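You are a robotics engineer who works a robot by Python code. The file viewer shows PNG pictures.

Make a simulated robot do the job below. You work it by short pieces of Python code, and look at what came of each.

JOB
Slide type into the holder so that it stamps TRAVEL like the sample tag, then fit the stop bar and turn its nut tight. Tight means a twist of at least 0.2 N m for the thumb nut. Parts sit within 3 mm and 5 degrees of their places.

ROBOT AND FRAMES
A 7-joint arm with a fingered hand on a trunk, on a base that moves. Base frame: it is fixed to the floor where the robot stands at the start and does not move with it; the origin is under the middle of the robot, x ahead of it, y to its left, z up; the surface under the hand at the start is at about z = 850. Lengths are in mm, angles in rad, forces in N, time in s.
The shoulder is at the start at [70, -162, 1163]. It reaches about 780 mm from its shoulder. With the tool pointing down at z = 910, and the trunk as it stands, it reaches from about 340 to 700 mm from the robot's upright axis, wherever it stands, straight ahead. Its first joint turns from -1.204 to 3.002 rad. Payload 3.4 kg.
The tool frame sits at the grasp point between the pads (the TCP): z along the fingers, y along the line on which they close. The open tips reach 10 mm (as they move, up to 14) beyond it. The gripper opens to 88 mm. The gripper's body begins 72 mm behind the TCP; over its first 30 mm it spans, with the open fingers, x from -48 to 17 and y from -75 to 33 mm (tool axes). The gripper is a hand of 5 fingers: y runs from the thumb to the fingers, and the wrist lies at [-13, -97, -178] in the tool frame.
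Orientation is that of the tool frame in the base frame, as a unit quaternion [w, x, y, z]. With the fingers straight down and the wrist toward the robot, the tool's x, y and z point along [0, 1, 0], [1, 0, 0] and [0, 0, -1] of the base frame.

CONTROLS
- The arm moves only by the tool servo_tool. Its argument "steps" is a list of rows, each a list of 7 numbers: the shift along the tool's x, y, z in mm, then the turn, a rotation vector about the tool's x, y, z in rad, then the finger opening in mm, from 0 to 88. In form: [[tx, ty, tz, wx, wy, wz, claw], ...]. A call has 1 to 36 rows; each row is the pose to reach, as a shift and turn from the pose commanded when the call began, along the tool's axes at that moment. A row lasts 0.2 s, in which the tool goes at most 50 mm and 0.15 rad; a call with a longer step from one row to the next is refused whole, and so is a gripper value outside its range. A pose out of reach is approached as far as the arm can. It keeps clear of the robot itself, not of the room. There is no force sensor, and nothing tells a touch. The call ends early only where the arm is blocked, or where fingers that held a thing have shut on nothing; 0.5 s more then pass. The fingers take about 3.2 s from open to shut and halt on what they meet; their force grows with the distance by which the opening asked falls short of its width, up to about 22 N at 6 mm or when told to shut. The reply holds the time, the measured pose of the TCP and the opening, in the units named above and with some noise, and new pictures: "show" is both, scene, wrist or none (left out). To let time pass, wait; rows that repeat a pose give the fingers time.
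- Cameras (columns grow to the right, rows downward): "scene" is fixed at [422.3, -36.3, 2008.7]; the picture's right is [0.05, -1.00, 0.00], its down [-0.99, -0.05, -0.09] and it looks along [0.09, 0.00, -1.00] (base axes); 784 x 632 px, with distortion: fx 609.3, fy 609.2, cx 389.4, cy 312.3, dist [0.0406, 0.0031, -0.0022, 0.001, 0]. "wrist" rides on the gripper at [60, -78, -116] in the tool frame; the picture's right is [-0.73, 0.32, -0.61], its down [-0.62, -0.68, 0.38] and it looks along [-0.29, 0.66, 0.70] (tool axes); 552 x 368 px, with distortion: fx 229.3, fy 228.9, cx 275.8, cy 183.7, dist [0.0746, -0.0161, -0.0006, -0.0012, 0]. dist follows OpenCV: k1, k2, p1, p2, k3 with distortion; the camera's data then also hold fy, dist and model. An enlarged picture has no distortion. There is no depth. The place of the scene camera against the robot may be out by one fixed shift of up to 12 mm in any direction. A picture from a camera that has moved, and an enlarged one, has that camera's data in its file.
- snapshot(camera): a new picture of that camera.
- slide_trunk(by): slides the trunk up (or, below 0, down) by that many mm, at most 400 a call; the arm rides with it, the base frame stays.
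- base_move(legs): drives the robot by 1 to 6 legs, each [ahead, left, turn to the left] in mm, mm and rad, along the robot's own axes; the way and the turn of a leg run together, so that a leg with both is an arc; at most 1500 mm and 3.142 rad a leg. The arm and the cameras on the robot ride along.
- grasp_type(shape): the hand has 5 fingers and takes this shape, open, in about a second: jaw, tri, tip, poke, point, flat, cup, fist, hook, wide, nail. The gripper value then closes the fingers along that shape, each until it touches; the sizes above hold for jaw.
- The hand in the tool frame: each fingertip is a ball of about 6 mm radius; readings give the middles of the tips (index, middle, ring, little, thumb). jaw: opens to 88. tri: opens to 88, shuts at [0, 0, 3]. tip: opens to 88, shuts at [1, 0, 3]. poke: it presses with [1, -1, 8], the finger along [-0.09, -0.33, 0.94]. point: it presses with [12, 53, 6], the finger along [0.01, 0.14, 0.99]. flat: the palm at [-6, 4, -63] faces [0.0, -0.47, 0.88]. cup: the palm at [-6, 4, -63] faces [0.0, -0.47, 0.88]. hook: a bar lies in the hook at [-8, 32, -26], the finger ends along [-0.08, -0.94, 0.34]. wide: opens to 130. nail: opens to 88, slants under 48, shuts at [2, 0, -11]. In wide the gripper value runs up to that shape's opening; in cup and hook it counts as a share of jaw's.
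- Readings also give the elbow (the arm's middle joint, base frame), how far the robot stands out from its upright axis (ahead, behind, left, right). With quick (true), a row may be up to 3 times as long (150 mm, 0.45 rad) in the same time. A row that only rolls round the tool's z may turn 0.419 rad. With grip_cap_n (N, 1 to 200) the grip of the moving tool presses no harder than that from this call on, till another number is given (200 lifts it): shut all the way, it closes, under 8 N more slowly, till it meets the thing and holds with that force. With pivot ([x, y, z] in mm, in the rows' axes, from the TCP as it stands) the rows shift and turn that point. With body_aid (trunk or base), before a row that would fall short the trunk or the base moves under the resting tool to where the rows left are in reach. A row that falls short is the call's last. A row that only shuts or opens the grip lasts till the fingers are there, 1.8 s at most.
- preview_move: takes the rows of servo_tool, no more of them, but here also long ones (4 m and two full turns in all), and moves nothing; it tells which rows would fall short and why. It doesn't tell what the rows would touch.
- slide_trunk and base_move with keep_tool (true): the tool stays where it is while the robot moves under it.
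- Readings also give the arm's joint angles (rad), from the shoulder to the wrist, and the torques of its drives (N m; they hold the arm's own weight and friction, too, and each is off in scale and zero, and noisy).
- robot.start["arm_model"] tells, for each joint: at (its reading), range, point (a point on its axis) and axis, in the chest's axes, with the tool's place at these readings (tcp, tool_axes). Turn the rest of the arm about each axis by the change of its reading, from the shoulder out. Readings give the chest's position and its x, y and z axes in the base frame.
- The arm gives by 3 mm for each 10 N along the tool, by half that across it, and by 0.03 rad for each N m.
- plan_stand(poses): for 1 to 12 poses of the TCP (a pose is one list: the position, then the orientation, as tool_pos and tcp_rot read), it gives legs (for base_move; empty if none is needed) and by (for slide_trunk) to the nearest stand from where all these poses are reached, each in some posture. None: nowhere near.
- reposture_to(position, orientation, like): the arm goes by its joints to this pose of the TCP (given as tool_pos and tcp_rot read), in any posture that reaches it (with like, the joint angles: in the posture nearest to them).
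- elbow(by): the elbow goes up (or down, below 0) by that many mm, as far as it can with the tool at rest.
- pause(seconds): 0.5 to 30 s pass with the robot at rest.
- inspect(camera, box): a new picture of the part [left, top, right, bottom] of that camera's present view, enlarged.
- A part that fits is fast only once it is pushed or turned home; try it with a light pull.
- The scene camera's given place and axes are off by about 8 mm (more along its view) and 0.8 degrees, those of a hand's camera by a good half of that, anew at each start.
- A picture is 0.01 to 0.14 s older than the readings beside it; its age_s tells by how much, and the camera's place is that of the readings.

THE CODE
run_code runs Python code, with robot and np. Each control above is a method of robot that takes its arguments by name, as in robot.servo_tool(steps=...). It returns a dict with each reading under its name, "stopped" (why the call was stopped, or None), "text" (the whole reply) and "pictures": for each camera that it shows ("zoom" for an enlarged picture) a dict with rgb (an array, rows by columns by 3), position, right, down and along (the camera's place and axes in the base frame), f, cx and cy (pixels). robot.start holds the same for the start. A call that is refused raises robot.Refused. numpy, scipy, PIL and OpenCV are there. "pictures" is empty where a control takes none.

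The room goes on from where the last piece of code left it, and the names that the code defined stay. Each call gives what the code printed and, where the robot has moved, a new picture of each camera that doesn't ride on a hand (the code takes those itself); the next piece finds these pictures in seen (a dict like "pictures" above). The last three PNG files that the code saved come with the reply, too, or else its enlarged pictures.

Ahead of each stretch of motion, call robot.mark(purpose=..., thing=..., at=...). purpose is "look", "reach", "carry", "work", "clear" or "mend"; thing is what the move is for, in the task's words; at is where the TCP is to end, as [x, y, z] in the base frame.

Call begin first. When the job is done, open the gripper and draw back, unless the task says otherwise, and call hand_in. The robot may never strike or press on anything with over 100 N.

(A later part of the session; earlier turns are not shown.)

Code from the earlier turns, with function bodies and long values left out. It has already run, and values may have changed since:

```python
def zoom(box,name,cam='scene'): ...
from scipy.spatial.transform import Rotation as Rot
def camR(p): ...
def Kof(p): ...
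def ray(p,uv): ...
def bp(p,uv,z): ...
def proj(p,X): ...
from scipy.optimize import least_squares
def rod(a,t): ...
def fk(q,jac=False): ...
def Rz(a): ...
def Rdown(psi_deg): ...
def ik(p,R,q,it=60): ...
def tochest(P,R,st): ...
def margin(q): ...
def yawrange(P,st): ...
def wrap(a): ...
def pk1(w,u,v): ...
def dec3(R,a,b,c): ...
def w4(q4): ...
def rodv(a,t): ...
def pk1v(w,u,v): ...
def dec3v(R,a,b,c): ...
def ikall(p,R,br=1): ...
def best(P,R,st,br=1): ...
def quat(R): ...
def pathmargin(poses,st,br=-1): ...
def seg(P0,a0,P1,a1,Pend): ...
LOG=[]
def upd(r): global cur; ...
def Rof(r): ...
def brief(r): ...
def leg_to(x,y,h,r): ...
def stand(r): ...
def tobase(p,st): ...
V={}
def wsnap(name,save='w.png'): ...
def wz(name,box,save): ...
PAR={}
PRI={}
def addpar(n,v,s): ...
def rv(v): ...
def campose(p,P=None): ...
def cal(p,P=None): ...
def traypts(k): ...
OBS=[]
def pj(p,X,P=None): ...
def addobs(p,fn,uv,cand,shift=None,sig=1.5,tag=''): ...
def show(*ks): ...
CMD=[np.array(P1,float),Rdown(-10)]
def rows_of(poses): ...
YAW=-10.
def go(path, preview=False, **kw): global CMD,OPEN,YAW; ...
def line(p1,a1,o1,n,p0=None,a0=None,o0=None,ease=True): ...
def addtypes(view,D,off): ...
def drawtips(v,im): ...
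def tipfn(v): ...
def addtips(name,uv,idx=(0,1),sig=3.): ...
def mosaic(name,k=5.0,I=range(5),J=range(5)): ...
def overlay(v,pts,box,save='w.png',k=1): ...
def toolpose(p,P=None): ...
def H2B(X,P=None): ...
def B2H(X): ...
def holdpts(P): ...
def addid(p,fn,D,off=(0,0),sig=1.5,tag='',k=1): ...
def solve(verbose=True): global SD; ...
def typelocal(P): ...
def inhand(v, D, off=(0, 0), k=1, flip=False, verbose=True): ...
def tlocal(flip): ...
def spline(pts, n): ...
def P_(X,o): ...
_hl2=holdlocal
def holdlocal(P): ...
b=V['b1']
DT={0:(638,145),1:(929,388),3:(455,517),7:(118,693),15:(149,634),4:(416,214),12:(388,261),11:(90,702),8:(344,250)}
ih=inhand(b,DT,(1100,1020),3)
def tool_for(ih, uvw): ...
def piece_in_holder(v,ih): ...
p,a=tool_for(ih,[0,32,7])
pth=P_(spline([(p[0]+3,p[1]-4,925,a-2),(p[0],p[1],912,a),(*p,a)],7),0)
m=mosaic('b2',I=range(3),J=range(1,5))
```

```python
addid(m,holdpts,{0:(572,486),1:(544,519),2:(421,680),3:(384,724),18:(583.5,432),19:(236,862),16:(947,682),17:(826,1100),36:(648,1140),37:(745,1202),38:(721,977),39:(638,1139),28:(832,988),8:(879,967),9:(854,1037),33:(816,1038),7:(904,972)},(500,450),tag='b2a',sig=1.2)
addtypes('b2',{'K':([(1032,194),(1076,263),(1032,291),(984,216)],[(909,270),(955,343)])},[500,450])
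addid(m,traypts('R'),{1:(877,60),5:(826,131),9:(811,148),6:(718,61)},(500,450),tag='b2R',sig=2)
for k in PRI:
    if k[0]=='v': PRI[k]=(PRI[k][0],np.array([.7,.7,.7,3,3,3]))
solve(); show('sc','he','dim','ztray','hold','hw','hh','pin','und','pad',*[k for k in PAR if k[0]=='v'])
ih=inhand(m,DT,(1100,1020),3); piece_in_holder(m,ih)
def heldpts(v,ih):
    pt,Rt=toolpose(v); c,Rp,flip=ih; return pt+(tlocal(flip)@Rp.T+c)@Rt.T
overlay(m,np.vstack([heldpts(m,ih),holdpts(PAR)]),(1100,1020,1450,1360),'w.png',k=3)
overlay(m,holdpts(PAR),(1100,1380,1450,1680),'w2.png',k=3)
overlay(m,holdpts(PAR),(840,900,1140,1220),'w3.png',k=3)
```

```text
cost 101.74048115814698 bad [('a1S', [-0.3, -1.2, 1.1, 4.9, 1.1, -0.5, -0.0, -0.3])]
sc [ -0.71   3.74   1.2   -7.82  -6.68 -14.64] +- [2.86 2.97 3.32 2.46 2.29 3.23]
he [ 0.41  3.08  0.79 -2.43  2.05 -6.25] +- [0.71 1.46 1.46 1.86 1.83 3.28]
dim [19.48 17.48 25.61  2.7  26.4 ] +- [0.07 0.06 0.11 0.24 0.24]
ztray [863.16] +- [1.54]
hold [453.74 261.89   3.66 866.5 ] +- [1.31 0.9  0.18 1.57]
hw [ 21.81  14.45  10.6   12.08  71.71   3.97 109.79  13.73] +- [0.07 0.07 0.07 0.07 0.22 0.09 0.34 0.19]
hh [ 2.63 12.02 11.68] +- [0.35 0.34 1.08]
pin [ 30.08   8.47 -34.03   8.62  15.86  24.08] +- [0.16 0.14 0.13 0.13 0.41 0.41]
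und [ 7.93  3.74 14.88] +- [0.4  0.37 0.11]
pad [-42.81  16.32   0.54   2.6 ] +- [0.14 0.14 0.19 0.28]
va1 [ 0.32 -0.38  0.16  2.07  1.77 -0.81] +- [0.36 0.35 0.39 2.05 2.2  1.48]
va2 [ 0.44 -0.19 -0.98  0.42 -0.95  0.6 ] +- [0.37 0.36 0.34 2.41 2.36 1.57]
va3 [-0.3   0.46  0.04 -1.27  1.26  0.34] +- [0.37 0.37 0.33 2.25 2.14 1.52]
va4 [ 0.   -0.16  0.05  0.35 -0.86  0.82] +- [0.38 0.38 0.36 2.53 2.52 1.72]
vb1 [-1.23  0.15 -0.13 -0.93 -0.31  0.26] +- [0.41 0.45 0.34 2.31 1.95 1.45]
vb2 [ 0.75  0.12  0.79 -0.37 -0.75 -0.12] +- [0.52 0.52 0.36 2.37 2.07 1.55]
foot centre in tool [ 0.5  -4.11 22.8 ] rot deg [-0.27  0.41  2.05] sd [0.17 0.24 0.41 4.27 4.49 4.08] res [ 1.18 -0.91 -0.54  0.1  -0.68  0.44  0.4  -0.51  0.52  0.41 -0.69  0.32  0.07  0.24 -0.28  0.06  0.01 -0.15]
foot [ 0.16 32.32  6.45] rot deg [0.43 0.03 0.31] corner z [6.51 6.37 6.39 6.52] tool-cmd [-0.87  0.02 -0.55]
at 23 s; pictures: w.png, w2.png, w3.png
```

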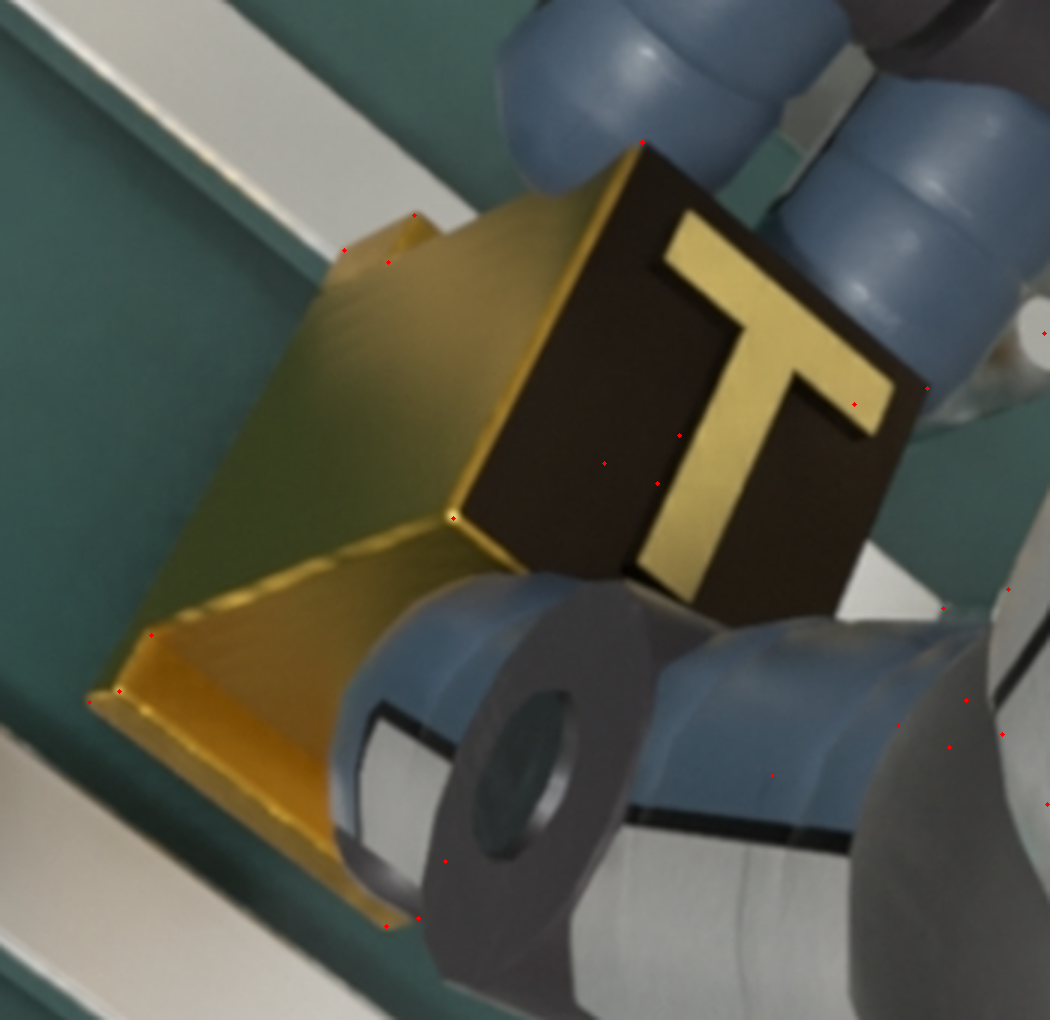

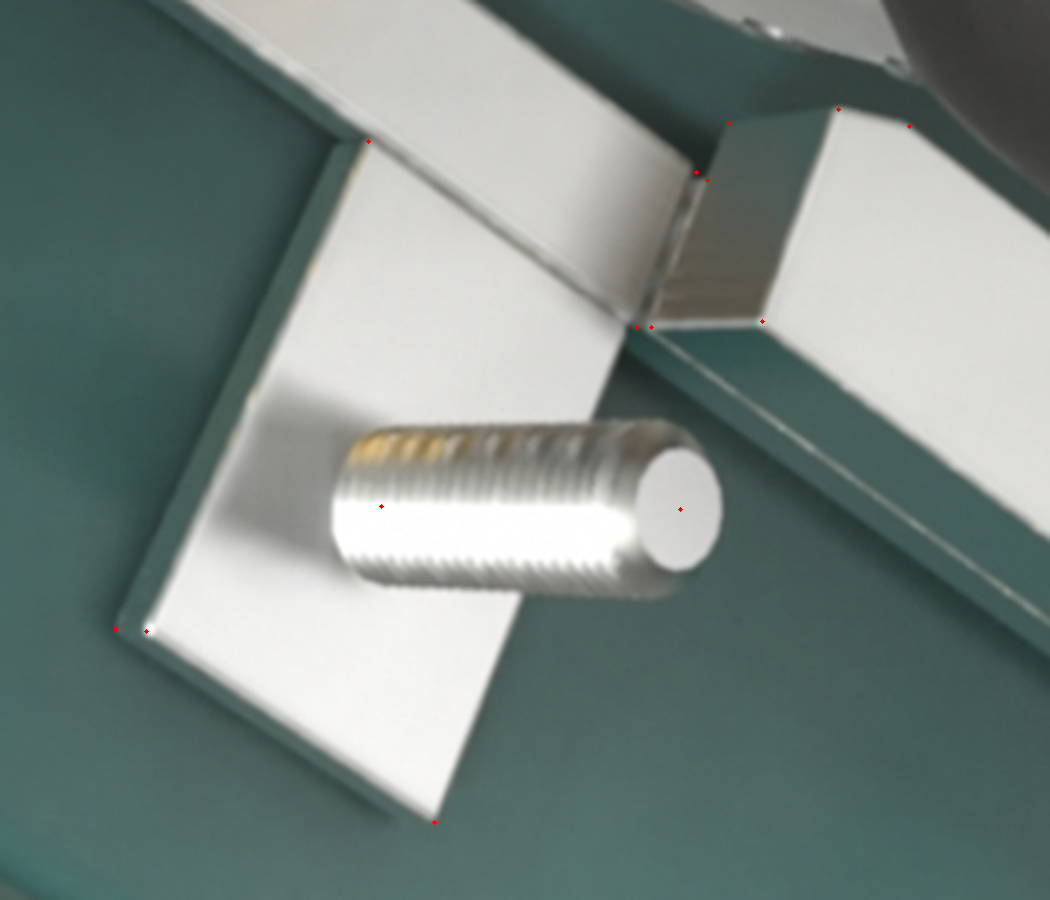

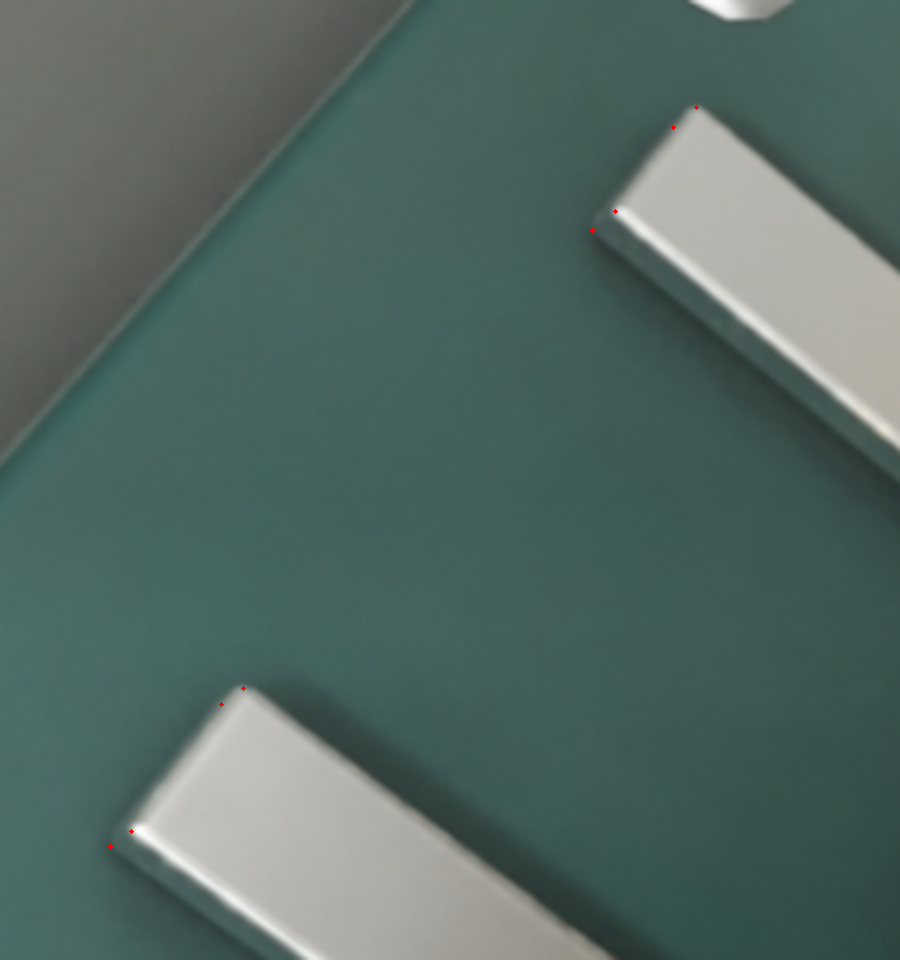

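```python
def hd(du,dv,dw): return Rz(np.radians(PAR['hold'][2]))@np.array([du,dv,dw],float)
c0=CMD[0].copy(); a=YAW-0.3
robot.mark(purpose='work',thing='type T',at=[float(x) for x in c0+hd(0,-133,-6.4)])
r=go([(c0+hd(-.1,-1,-3),a,0),(c0+hd(-.15,-4,-5.6),a,0),(c0+hd(-.15,-12,-6.3),a,0),(c0+hd(-.15,-19.5,-6.4),a,0)])
m=mosaic('b3',I=range(1,3),J=range(1,5))
piece_in_holder(m,ih)
overlay(m,holdpts(PAR),(550,700,1600,1720))
overlay(m,heldpts(m,ih),(1100,1020,1450,1360),'w2.png',k=3)
print(r['joint torques'],LOG[-2]['joint torques'])
```

```text
stop None pos [456.3, 275.1, 889.3] yaw 5.35 z [0.003, 0.003, -1.0] open 16.1 q [-0.232, 0.955, -0.702, 1.922, -0.201, -1.107, 1.749] base [21.3, 308.9, 0.711] chest z 1405.2
   err [-1.76  0.5  -0.57] [ 2.96 -2.69 -1.17]
foot [-0.45 13.39  0.48] rot deg [ 0.49 -0.39 -0.3 ] corner z [0.64 0.49 0.32 0.46] tool-cmd [-1.53  0.48 -0.09]
[2.31, 5.82, 2.74, 1.67, -0.41, -0.04, 0.09] [3.91, 5.44, 3.2, 1.82, -0.57, -0.04, 0.14]
at 24 s; pictures: scene, w.png, w2.png
```

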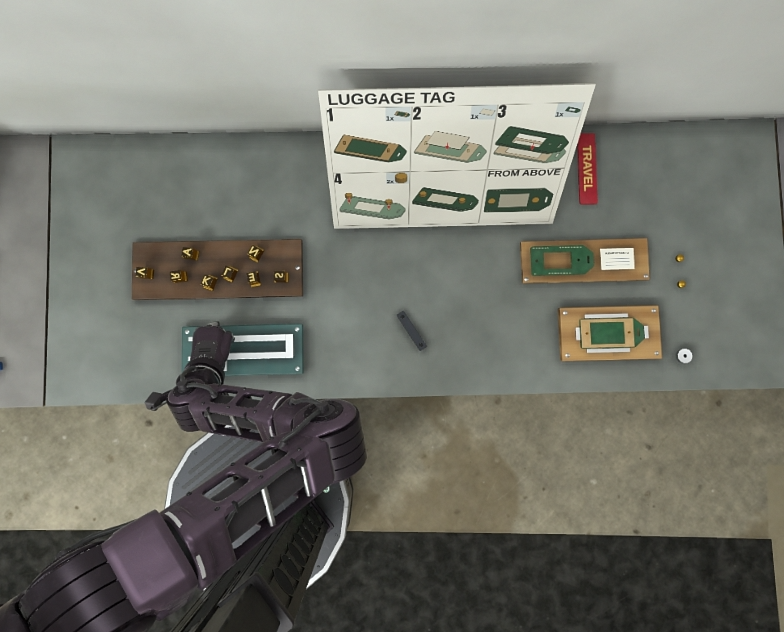

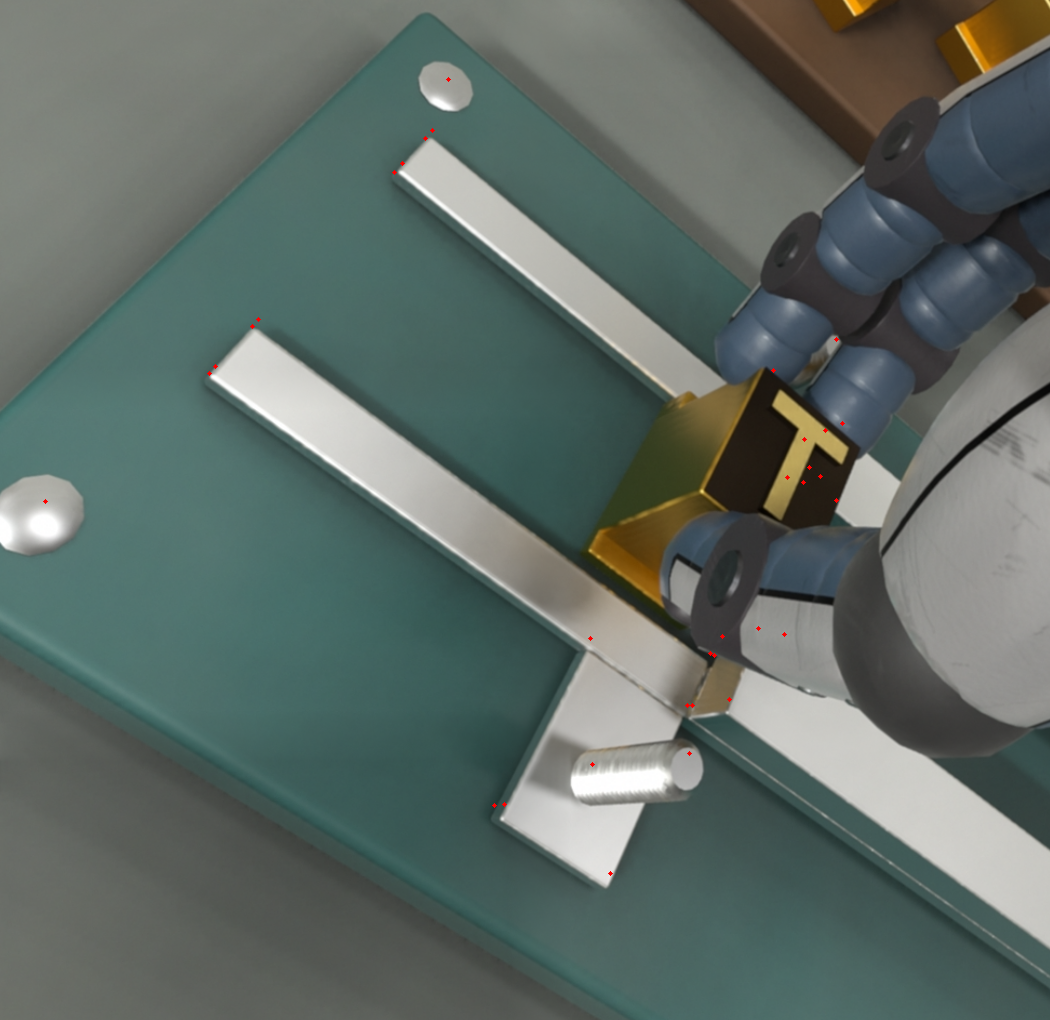

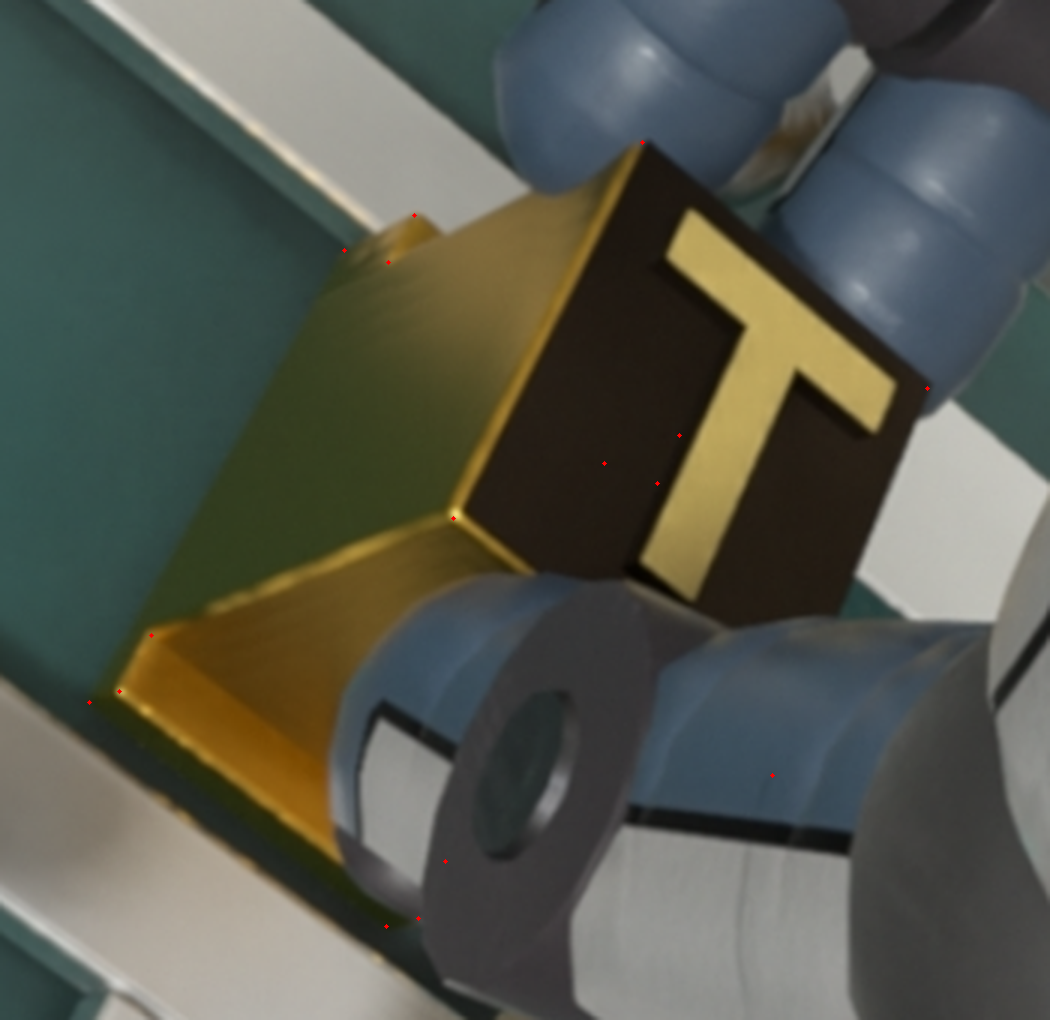

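```python
def locview(v):
    k='v'+v['name']; ob=[o for o in OBS if o['p'] is v]
    def f(x):
        P=dict(PAR); P[k]=x
        return np.concatenate([((pj(v,o['fn'](P)[o['idx']],P)-o['uv'])/o['sig']).ravel() for o in ob]+[x/np.array([1,1,1,4,4,4])])
    s=least_squares(f,PAR[k],loss='soft_l1',f_scale=2); PAR[k]=s.x; PRI[k]=(np.zeros(6),np.array([.7,.7,.7,3,3,3]))
    print(k,s.x,'sd',np.sqrt(np.diag(np.linalg.inv(s.jac.T@s.jac))),'maxres',np.abs(s.fun[:-6]).max().round(1))
addid(m,holdpts,{0:(430,138),1:(397,172),2:(255,328),3:(210,376),18:(445.5,86),17:(687,769),36:(501,819),37:(608,886),38:(588,652),39:(491,819),28:(707,667),9:(727,713),33:(691,717)},(550,700),tag='b3',sig=1.2)
locview(m)
ih2=inhand(m,{0:(641,144),1:(932,385),3:(457,514),7:(121,690),15:(152,631),4:(419,212),12:(391,259)},(1100,1020),3); piece_in_holder(m,ih2);
```

```text
vb3 [ 1.4   0.58 -0.1  -1.59 -1.37  1.24] sd [0.09 0.09 0.19 3.02 2.92 1.56] maxres 1.9
foot centre in tool [ 0.45 -3.95 22.73] rot deg [-0.35  0.37  2.1 ] sd [0.2  0.27 0.45 4.96 5.15 4.65] res [ 1.08 -1.32 -0.67  0.43 -0.59  0.56  0.31 -0.48  0.45  0.46 -0.67  0.22  0.07  0.13]
foot [ 1.17 13.8   0.44] rot deg [ 0.35 -0.54 -0.28] corner z [0.62 0.51 0.27 0.38] tool-cmd [-0.13  1.06 -0.18]
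at 24 s; pictures: none, as the robot has not moved
```

```python
c0=CMD[0].copy(); a=YAW+0.2
r=go([(c0+hd(-.8 if d<5 else -1.0,-d,-0.1),a,0) for d in (3,8,14,22,36,54,72,90,104,111,114,115.3)])
print(r['joint torques'],r['fingertips'])
m=mosaic('b4',I=range(0,3),J=range(1,5))
piece_in_holder(m,ih)
overlay(m,holdpts(PAR),(500,600,1600,1720))
overlay(m,heldpts(m,ih),(1100,1020,1450,1360),'w2.png',k=3)
```

```text
stop None pos [464.6, 159.1, 890.3] yaw 5.43 z [0.003, 0.003, -1.0] open 15.2 q [-0.543, 1.199, -0.607, 1.854, -0.354, -0.84, 2.093] base [21.3, 308.9, 0.711] chest z 1405.6
   err [ 0.18 -0.37  0.53] [ 2.96 -2.69 -3.32]
[0.74, 7.51, 2.89, -0.51, -0.35, -0.44, 0.07] [[7.5, 12.9, 2.8], [-6.9, 11.8, 2.9], [-21.1, -4.1, -55.3], [-30.8, -5.2, -59.8], [-0.4, -16.1, 2.1]]
foot [  -0.05 -102.42    1.26] rot deg [ 0.57 -0.42 -0.19] corner z [1.44 1.26 1.07 1.25] tool-cmd [-0.12  0.03  0.8 ]
at 27 s; pictures: scene, w.png, w2.png
```

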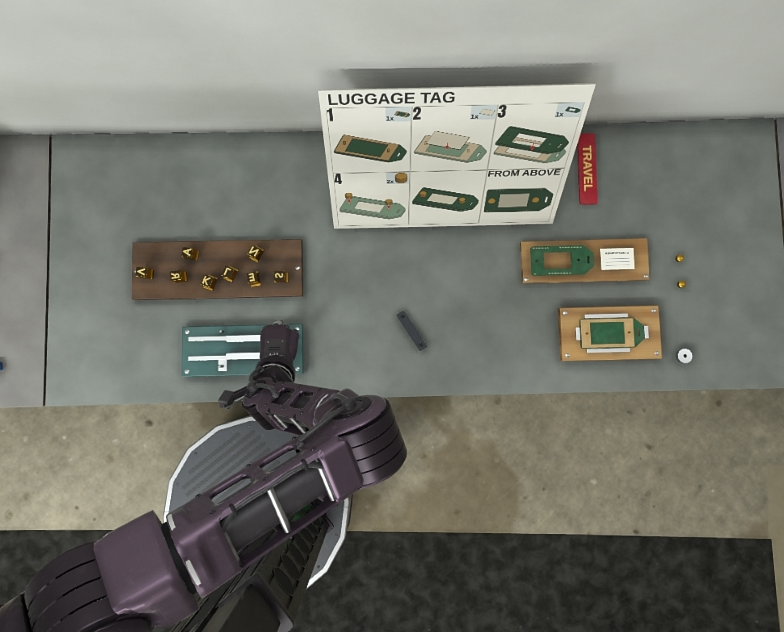

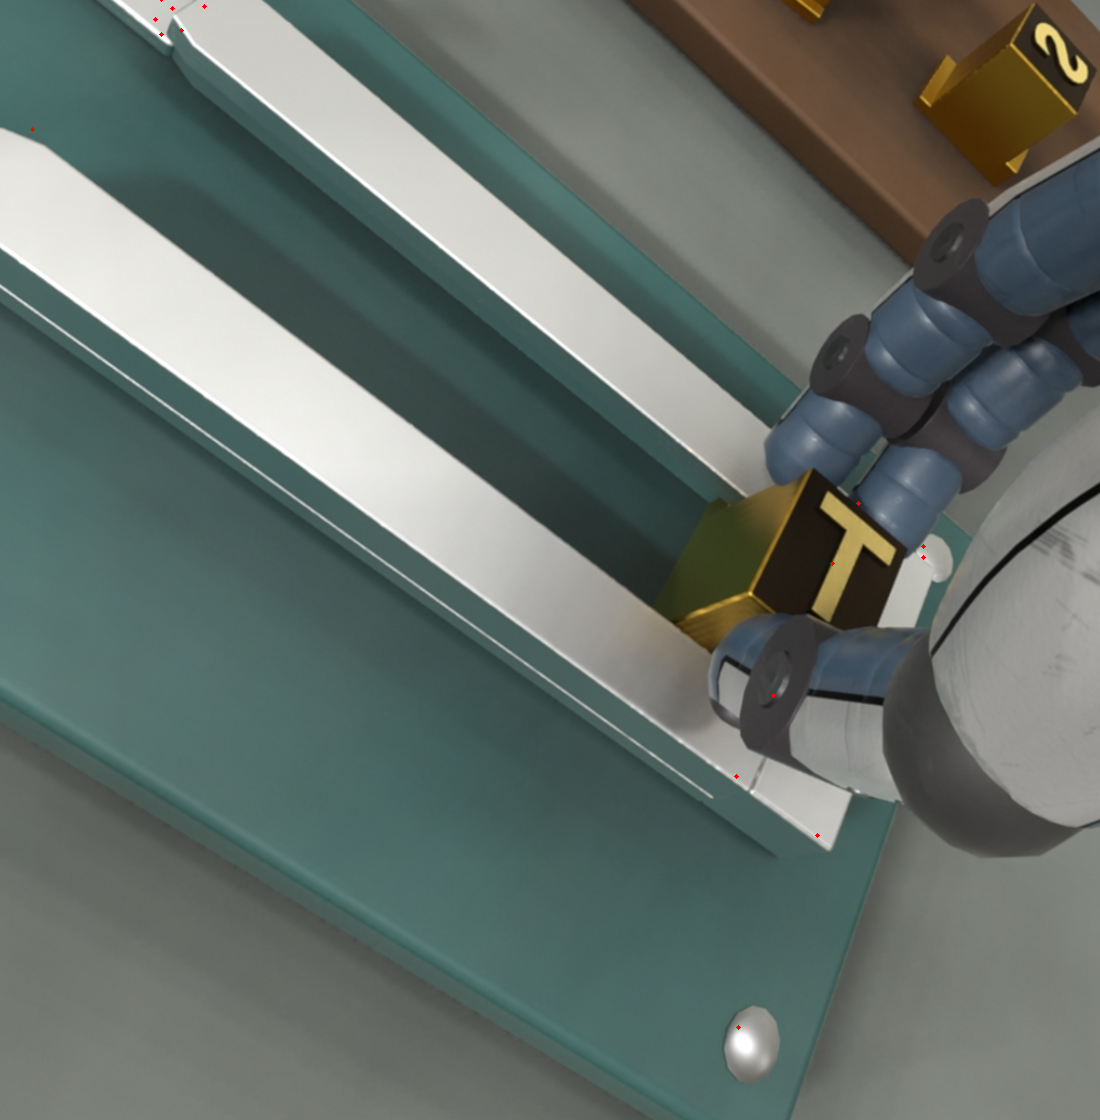

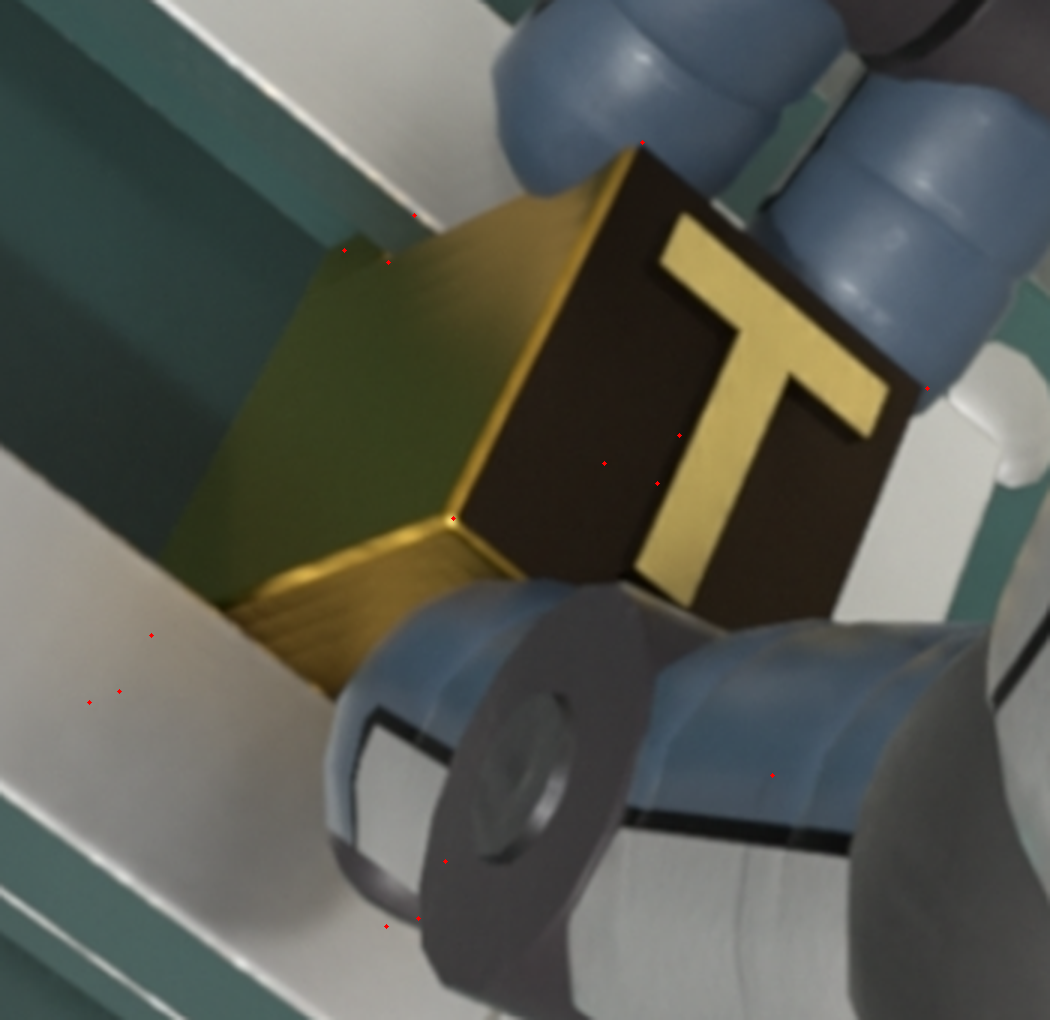

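```python
addid(m,holdpts,{5:(175,18),6:(190,40),7:(44,143),13:(750,792),15:(831,849),21:(751,1044),14:(933,567),20:(934,557)},(500,600),tag='b4',sig=1.5)
addid(m,traypts('S'),{1:(1075,112),2:(1013,46),3:(1036,4),6:(922,98),5:(1018,173),9:(999,187)},(500,600),tag='b4S',sig=2)
solve(); show('he','dim','ztray','hold','hw','hh','vb4')
ih2=inhand(m,{0:(637,148),1:(923,390),3:(452,520),12:(386,261),8:(340,249)},(1100,1020),3); piece_in_holder(m,ih2); piece_in_holder(m,inhand(m,DT,(1100,1020),3));
```

```text
cost 131.23494529174644 bad [('a1S', [-0.2, -1.2, 1.2, 4.8, 1.2, -0.5, 0.1, -0.2]), ('b4', [-1.6, -5.4, 2.6, 2.4, -0.1, 0.3, -0.4, -1.0, -0.9, 0.7, 0.2, -0.8, 1.6, 1.5, -0.5, 0.1])]
he [-0.73  4.61  2.38 -1.97  2.56 -8.63] +- [0.6  1.24 1.25 1.67 1.65 2.77]
dim [19.53 17.53 25.68  2.6  26.39] +- [0.06 0.05 0.1  0.23 0.23]
ztray [861.34] +- [1.2]
hold [454.78 260.02   3.75 864.64] +- [1.19 0.65 0.15 1.23]
hw [ 21.88  14.48  10.62  12.11  71.97   3.87 110.13  13.66] +- [0.06 0.06 0.06 0.06 0.18 0.09 0.27 0.14]
hh [ 2.56 12.03 11.92] +- [0.3  0.29 0.4 ]
vb4 [ 0.01  0.86 -0.51  1.51  1.26  0.89] +- [0.31 0.29 0.27 1.82 1.62 1.37]
foot centre in tool [-0.73 -1.87 25.67] rot deg [-0.32  0.84  1.7 ] sd [0.33 0.48 0.71 4.82 5.75 5.96] res [ 0.48 -0.65 -0.53  0.   -0.03  0.34 -0.29  0.37  0.39 -0.06]
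foot [   1.19 -100.74   -0.26] rot deg [ 1.09 -0.4   0.11] corner z [-0.   -0.34 -0.52 -0.18] tool-cmd [-0.1   0.89  0.29]
foot centre in tool [-0.55 -2.31 24.77] rot deg [-0.19  0.47  1.91] sd [0.17 0.24 0.41 4.28 4.5  4.08] res [ 1.15 -0.9  -0.6   0.13 -0.59  0.38  0.24 -0.42  0.37  0.47 -0.7   0.31  0.05  0.26 -0.07  0.02  0.15 -0.24]
foot [   0.74 -100.58    0.63] rot deg [ 0.72 -0.27 -0.09] corner z [0.81 0.58 0.46 0.68] tool-cmd [-0.1   0.89  0.29]
at 27 s; pictures: none, as the robot has not moved
```

```python
show('tR','tA','tV')
def pickpose(k,yaw,c=(-0.2,-2.6,25.0)):
    x,y,a=PAR['t'+k]; a=a+180*round((yaw-a)/180)
    return np.array([x,y,PAR['ztray'][0]])-Rdown(a)@np.array(c),a
def check(pth):
    X=np.array([np.r_[CMD[0],YAW]]+[np.r_[p,a] for p,a,o in pth]); d=np.diff(X,axis=0)
    print(len(pth),'rows; max step',np.linalg.norm(d[:,:3],axis=1).max().round(1),np.radians(abs(d[:,3]).max()).round(3))
    t=go(pth,preview=True); print(t.split('\nfingertips')[0]); return t.startswith('every row')
p,a=pickpose('R',102); c0=CMD[0].copy(); print(p,a)
rel=[(c0,YAW,36)]
pth=P_(spline([(c0[0],c0[1],915,YAW),(c0[0]+5,c0[1]+8,935,YAW+4),(p[0]-8,p[1]-12,935,a-4),(p[0],p[1],912,a)],17),36)
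check(rel+pth)
```

```text
tR [584.25 357.88 -78.4 ] +- [1.32 0.87 0.29]
tA [628.64 339.66  83.82] +- [1.28 0.92 0.29]
tV [588.16 420.91 -91.39] +- [1.45 0.97 0.41]
[583.53 360.38 886.34] 101.60212818489842
18 rows; max step 18.5 0.13
every row is in reach
at 27 s; pictures: scene
```

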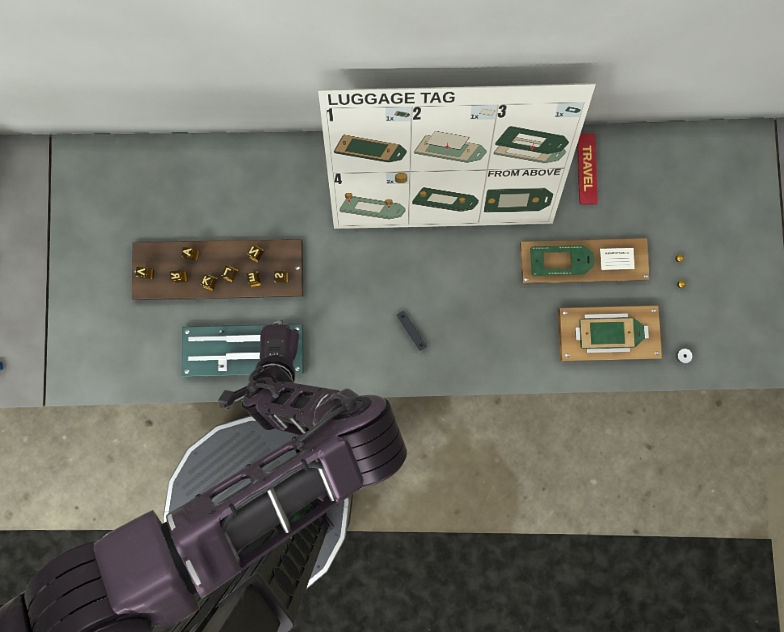

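```python
robot.mark(purpose='clear',thing='type T',at=[float(x) for x in c0])
r=go(rel)
robot.mark(purpose='reach',thing='type R',at=[float(x) for x in p])
r=go(pth); print(r['fingertips'])
m=mosaic('c1',I=range(0,3),J=range(1,5))
overlay(m,np.vstack([traypts(k)(PAR)[:4] for k in 'RVAKL']+[holdpts(PAR)[:20],tipfn(m)(PAR)[:2]]),(100,500,1600,1800))
```

```text
stop None pos [464.6, 158.9, 890.3] yaw 5.35 z [0.004, 0.002, -1.0] open 35.9 q [-0.543, 1.199, -0.607, 1.854, -0.354, -0.841, 2.093] base [21.3, 308.8, 0.711] chest z 1405.6
   err [ 0.18 -0.57  0.53] [ 1.62 -4.17 -4.66]
stop None pos [584.2, 359.9, 912.4] yaw 101.82 z [-0.004, 0.004, -1.0] open 35.9 q [1.187, 0.876, -2.302, 1.014, 0.087, 0.593, 1.026] base [21.3, 308.8, 0.711] chest z 1405.2
   err [ 0.67 -0.48  0.4 ] [3.57 4.38 3.81]
[[6.5, 23.9, 3.4], [-7.1, 24.1, 2.9], [-20.3, -6.4, -46.8], [-30.4, -6.6, -51.7], [0.1, -23.9, 2.4]]
at 32 s; pictures: scene, w.png
```

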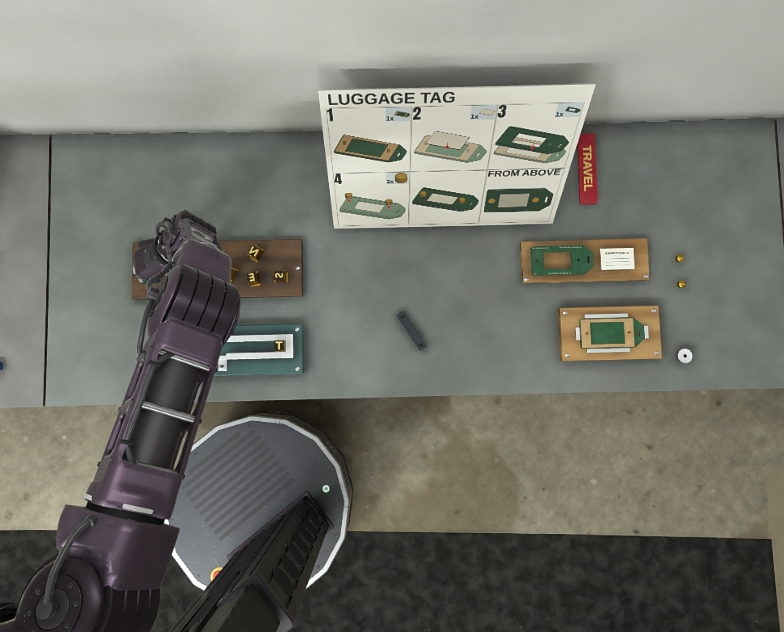

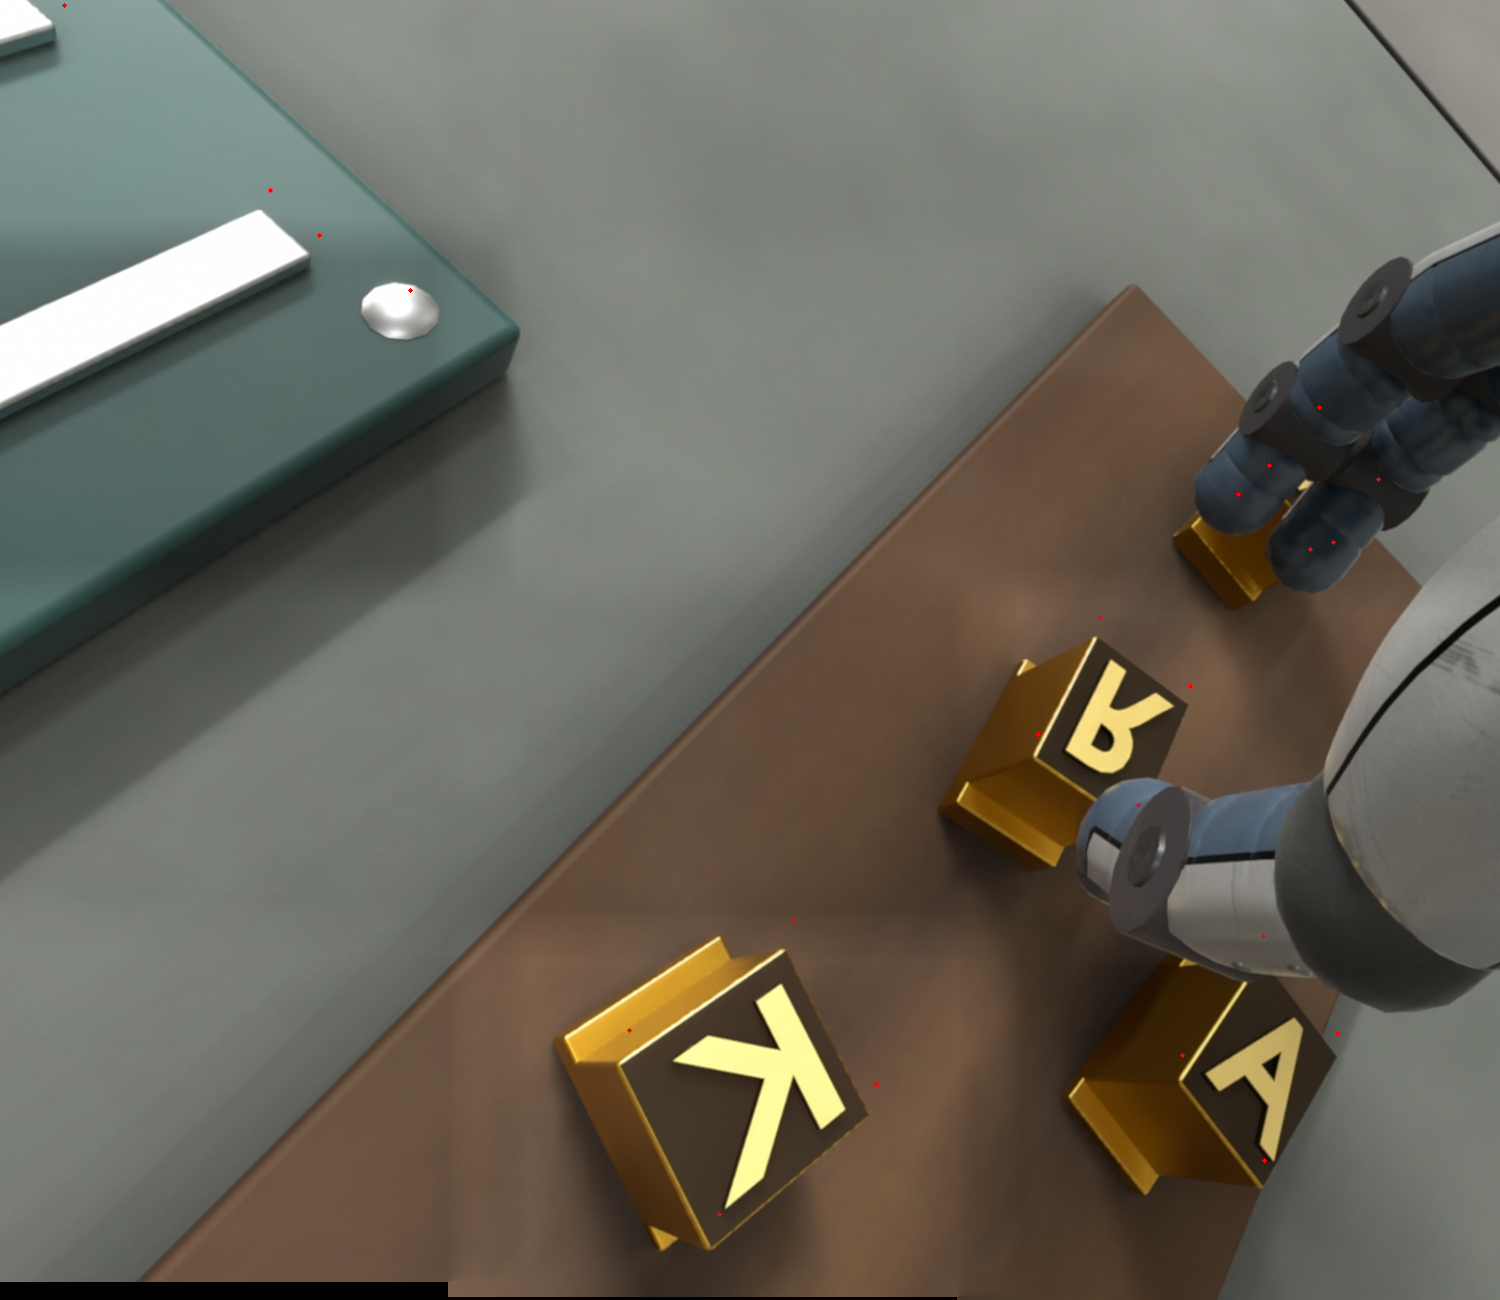

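```python
addtypes('c1',{'K':([(784,950),(868,1114),(710,1250),(619,1063)],[(719,938),(565,1040),(662,1250)]),
'R':([(1095,637),(1188,706),(1035,757)],[(958,802),(1055,864),(1025,660)]),
'A':([(1181,1080),(1337,1056),(1261,1186)],[(1070,1098),(1147,1193)])},[100,500])
addid(m,holdpts,{0:(309,255),1:(260,210),2:(53,24),18:(400,311)},(100,500),tag='c1h')
addtips('c1',[(1335,993),(1408,1052)])
solve(); show('sc','he','dim','ztray','hold','tR',*[k for k in PAR if k[0]=='v'])
def rel_tray(v,k):
    pt,Rt=toolpose(v); print('foot in tool',((traypts(k)(PAR)[8:12]-pt)@Rt).mean(0),'tool-cmd',pt-CMD[0]); return pt-CMD[0]
rel_tray(m,'R')
inhand(V['b2'],DT,(1100,1020),3)
for o in OBS:
    if 'tips' in o['tag']: print(o['tag'],(pj(o['p'],o['fn'](PAR)[o['idx']])-o['uv']).ravel())
pz=zoom([244,315,310,380],'z1.png')
```

```text
cost 139.22269172249037 bad [('a1S', [-0.2, -1.1, 1.2, 4.9, 1.3, -0.5, 0.1, -0.1]), ('b4', [-1.6, -5.2, 2.6, 2.5, -0.1, 0.4, -0.5, -1.1, -0.9, 0.7, 0.0, -0.7, 1.6, 1.5, -0.5, 0.2])]
sc [  1.02   0.53   0.72  -7.7   -7.08 -15.59] +- [2.45 2.69 2.25 2.32 2.04 1.75]
he [-1.31  6.14  3.63 -2.02  3.41 -6.17] +- [0.32 0.32 0.4  1.52 1.43 1.88]
dim [19.52 17.52 25.64  2.57 26.39] +- [0.05 0.05 0.09 0.23 0.22]
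ztray [860.04] +- [0.55]
hold [456.3  259.47   3.59 863.3 ] +- [0.28 0.28 0.1  0.58]
tR [585.96 356.95 -78.44] +- [0.33 0.3  0.24]
va1 [ 0.29 -0.86  0.51  1.4   1.31 -1.36] +- [0.32 0.32 0.32 1.91 2.13 1.2 ]
va2 [ 0.82 -0.41 -0.81 -0.07 -1.06  0.15] +- [0.34 0.33 0.27 2.38 2.32 1.43]
va3 [ 0.1   0.28  0.15 -1.88  1.26 -0.14] +- [0.34 0.33 0.25 2.18 2.06 1.37]
va4 [ 0.4  -0.34  0.14  0.1  -0.72  0.5 ] +- [0.34 0.34 0.29 2.52 2.49 1.62]
vb1 [-1.36  0.03  0.05 -1.52 -0.56 -0.42] +- [0.25 0.29 0.25 2.21 1.74 1.15]
vb2 [ 0.02 -0.82  0.93 -1.36 -1.11 -0.81] +- [0.31 0.29 0.27 2.28 1.84 1.27]
vb3 [ 0.66 -0.38 -0.03 -1.73 -1.08  0.95] +- [0.3  0.27 0.29 2.51 2.54 1.63]
vb4 [-0.15  0.82 -0.59  1.39  1.21  0.91] +- [0.29 0.27 0.25 1.8  1.6  1.32]
vc1 [-0.13  0.    0.22 -0.29  0.98  0.19] +- [0.31 0.34 0.22 1.8  1.62 1.15]
foot in tool [-1.66 -3.83 52.34] tool-cmd [ 0.32 -0.18  0.39]
foot centre in tool [-1.16 -0.96 26.  ] rot deg [-0.2   0.51  2.02] sd [0.17 0.24 0.41 4.28 4.5  4.08] res [ 1.12 -0.89 -0.59  0.08 -0.57  0.41  0.2  -0.44  0.28  0.53 -0.66  0.32  0.13  0.21  0.01 -0.04  0.08 -0.17]
a1tips [ 2.71 -3.61  1.31 -0.71]
a2tips [-2.76  3.48 -4.52  2.37]
c1tips [ 1.93  2.13  1.33 -1.1 ]
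at 32 s; pictures: z1.png
```

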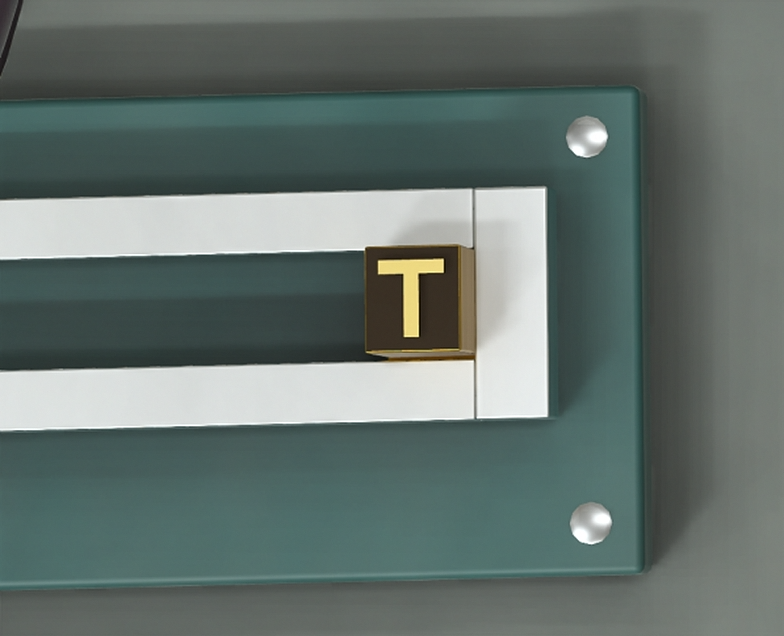

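```python
GC=(-0.2,-0.9,24.3)
p,a=pickpose('R',102,GC); p=p-np.array([0.3,-0.2,0.2])
r=go([(p+[0,0,22],a,36),(p+[0,0,11],a,36),(p+[0,0,2.5],a,33),(p,a,30),(p,a,0)]); print(r['fingertips'])
m=mosaic('c2',I=range(1,3),J=range(2,4))
rel_tray(m,'R')
overlay(m,traypts('R')(PAR),(1100,1020,1450,1360),'w2.png',k=3)
```

```text
stop None pos [584.5, 357.7, 884.4] yaw 101.71 z [-0.004, 0.004, -1.0] open 15.9 q [1.03, 0.817, -2.159, 0.834, 0.04, 0.663, 1.021] base [21.3, 308.8, 0.711] chest z 1404.8
   err [-0.79 -0.29  0.26] [3.58 4.38 2.56]
[[6.9, 13.7, 2.7], [-8.4, 12.5, 3.1], [-21.1, -6.4, -50.4], [-30.1, -6.3, -54.1], [0.4, -13.7, 2.3]]
foot in tool [-1.63 -0.8  24.3 ] tool-cmd [-0.96 -0.65  0.21]
at 35 s; pictures: scene, w2.png
```

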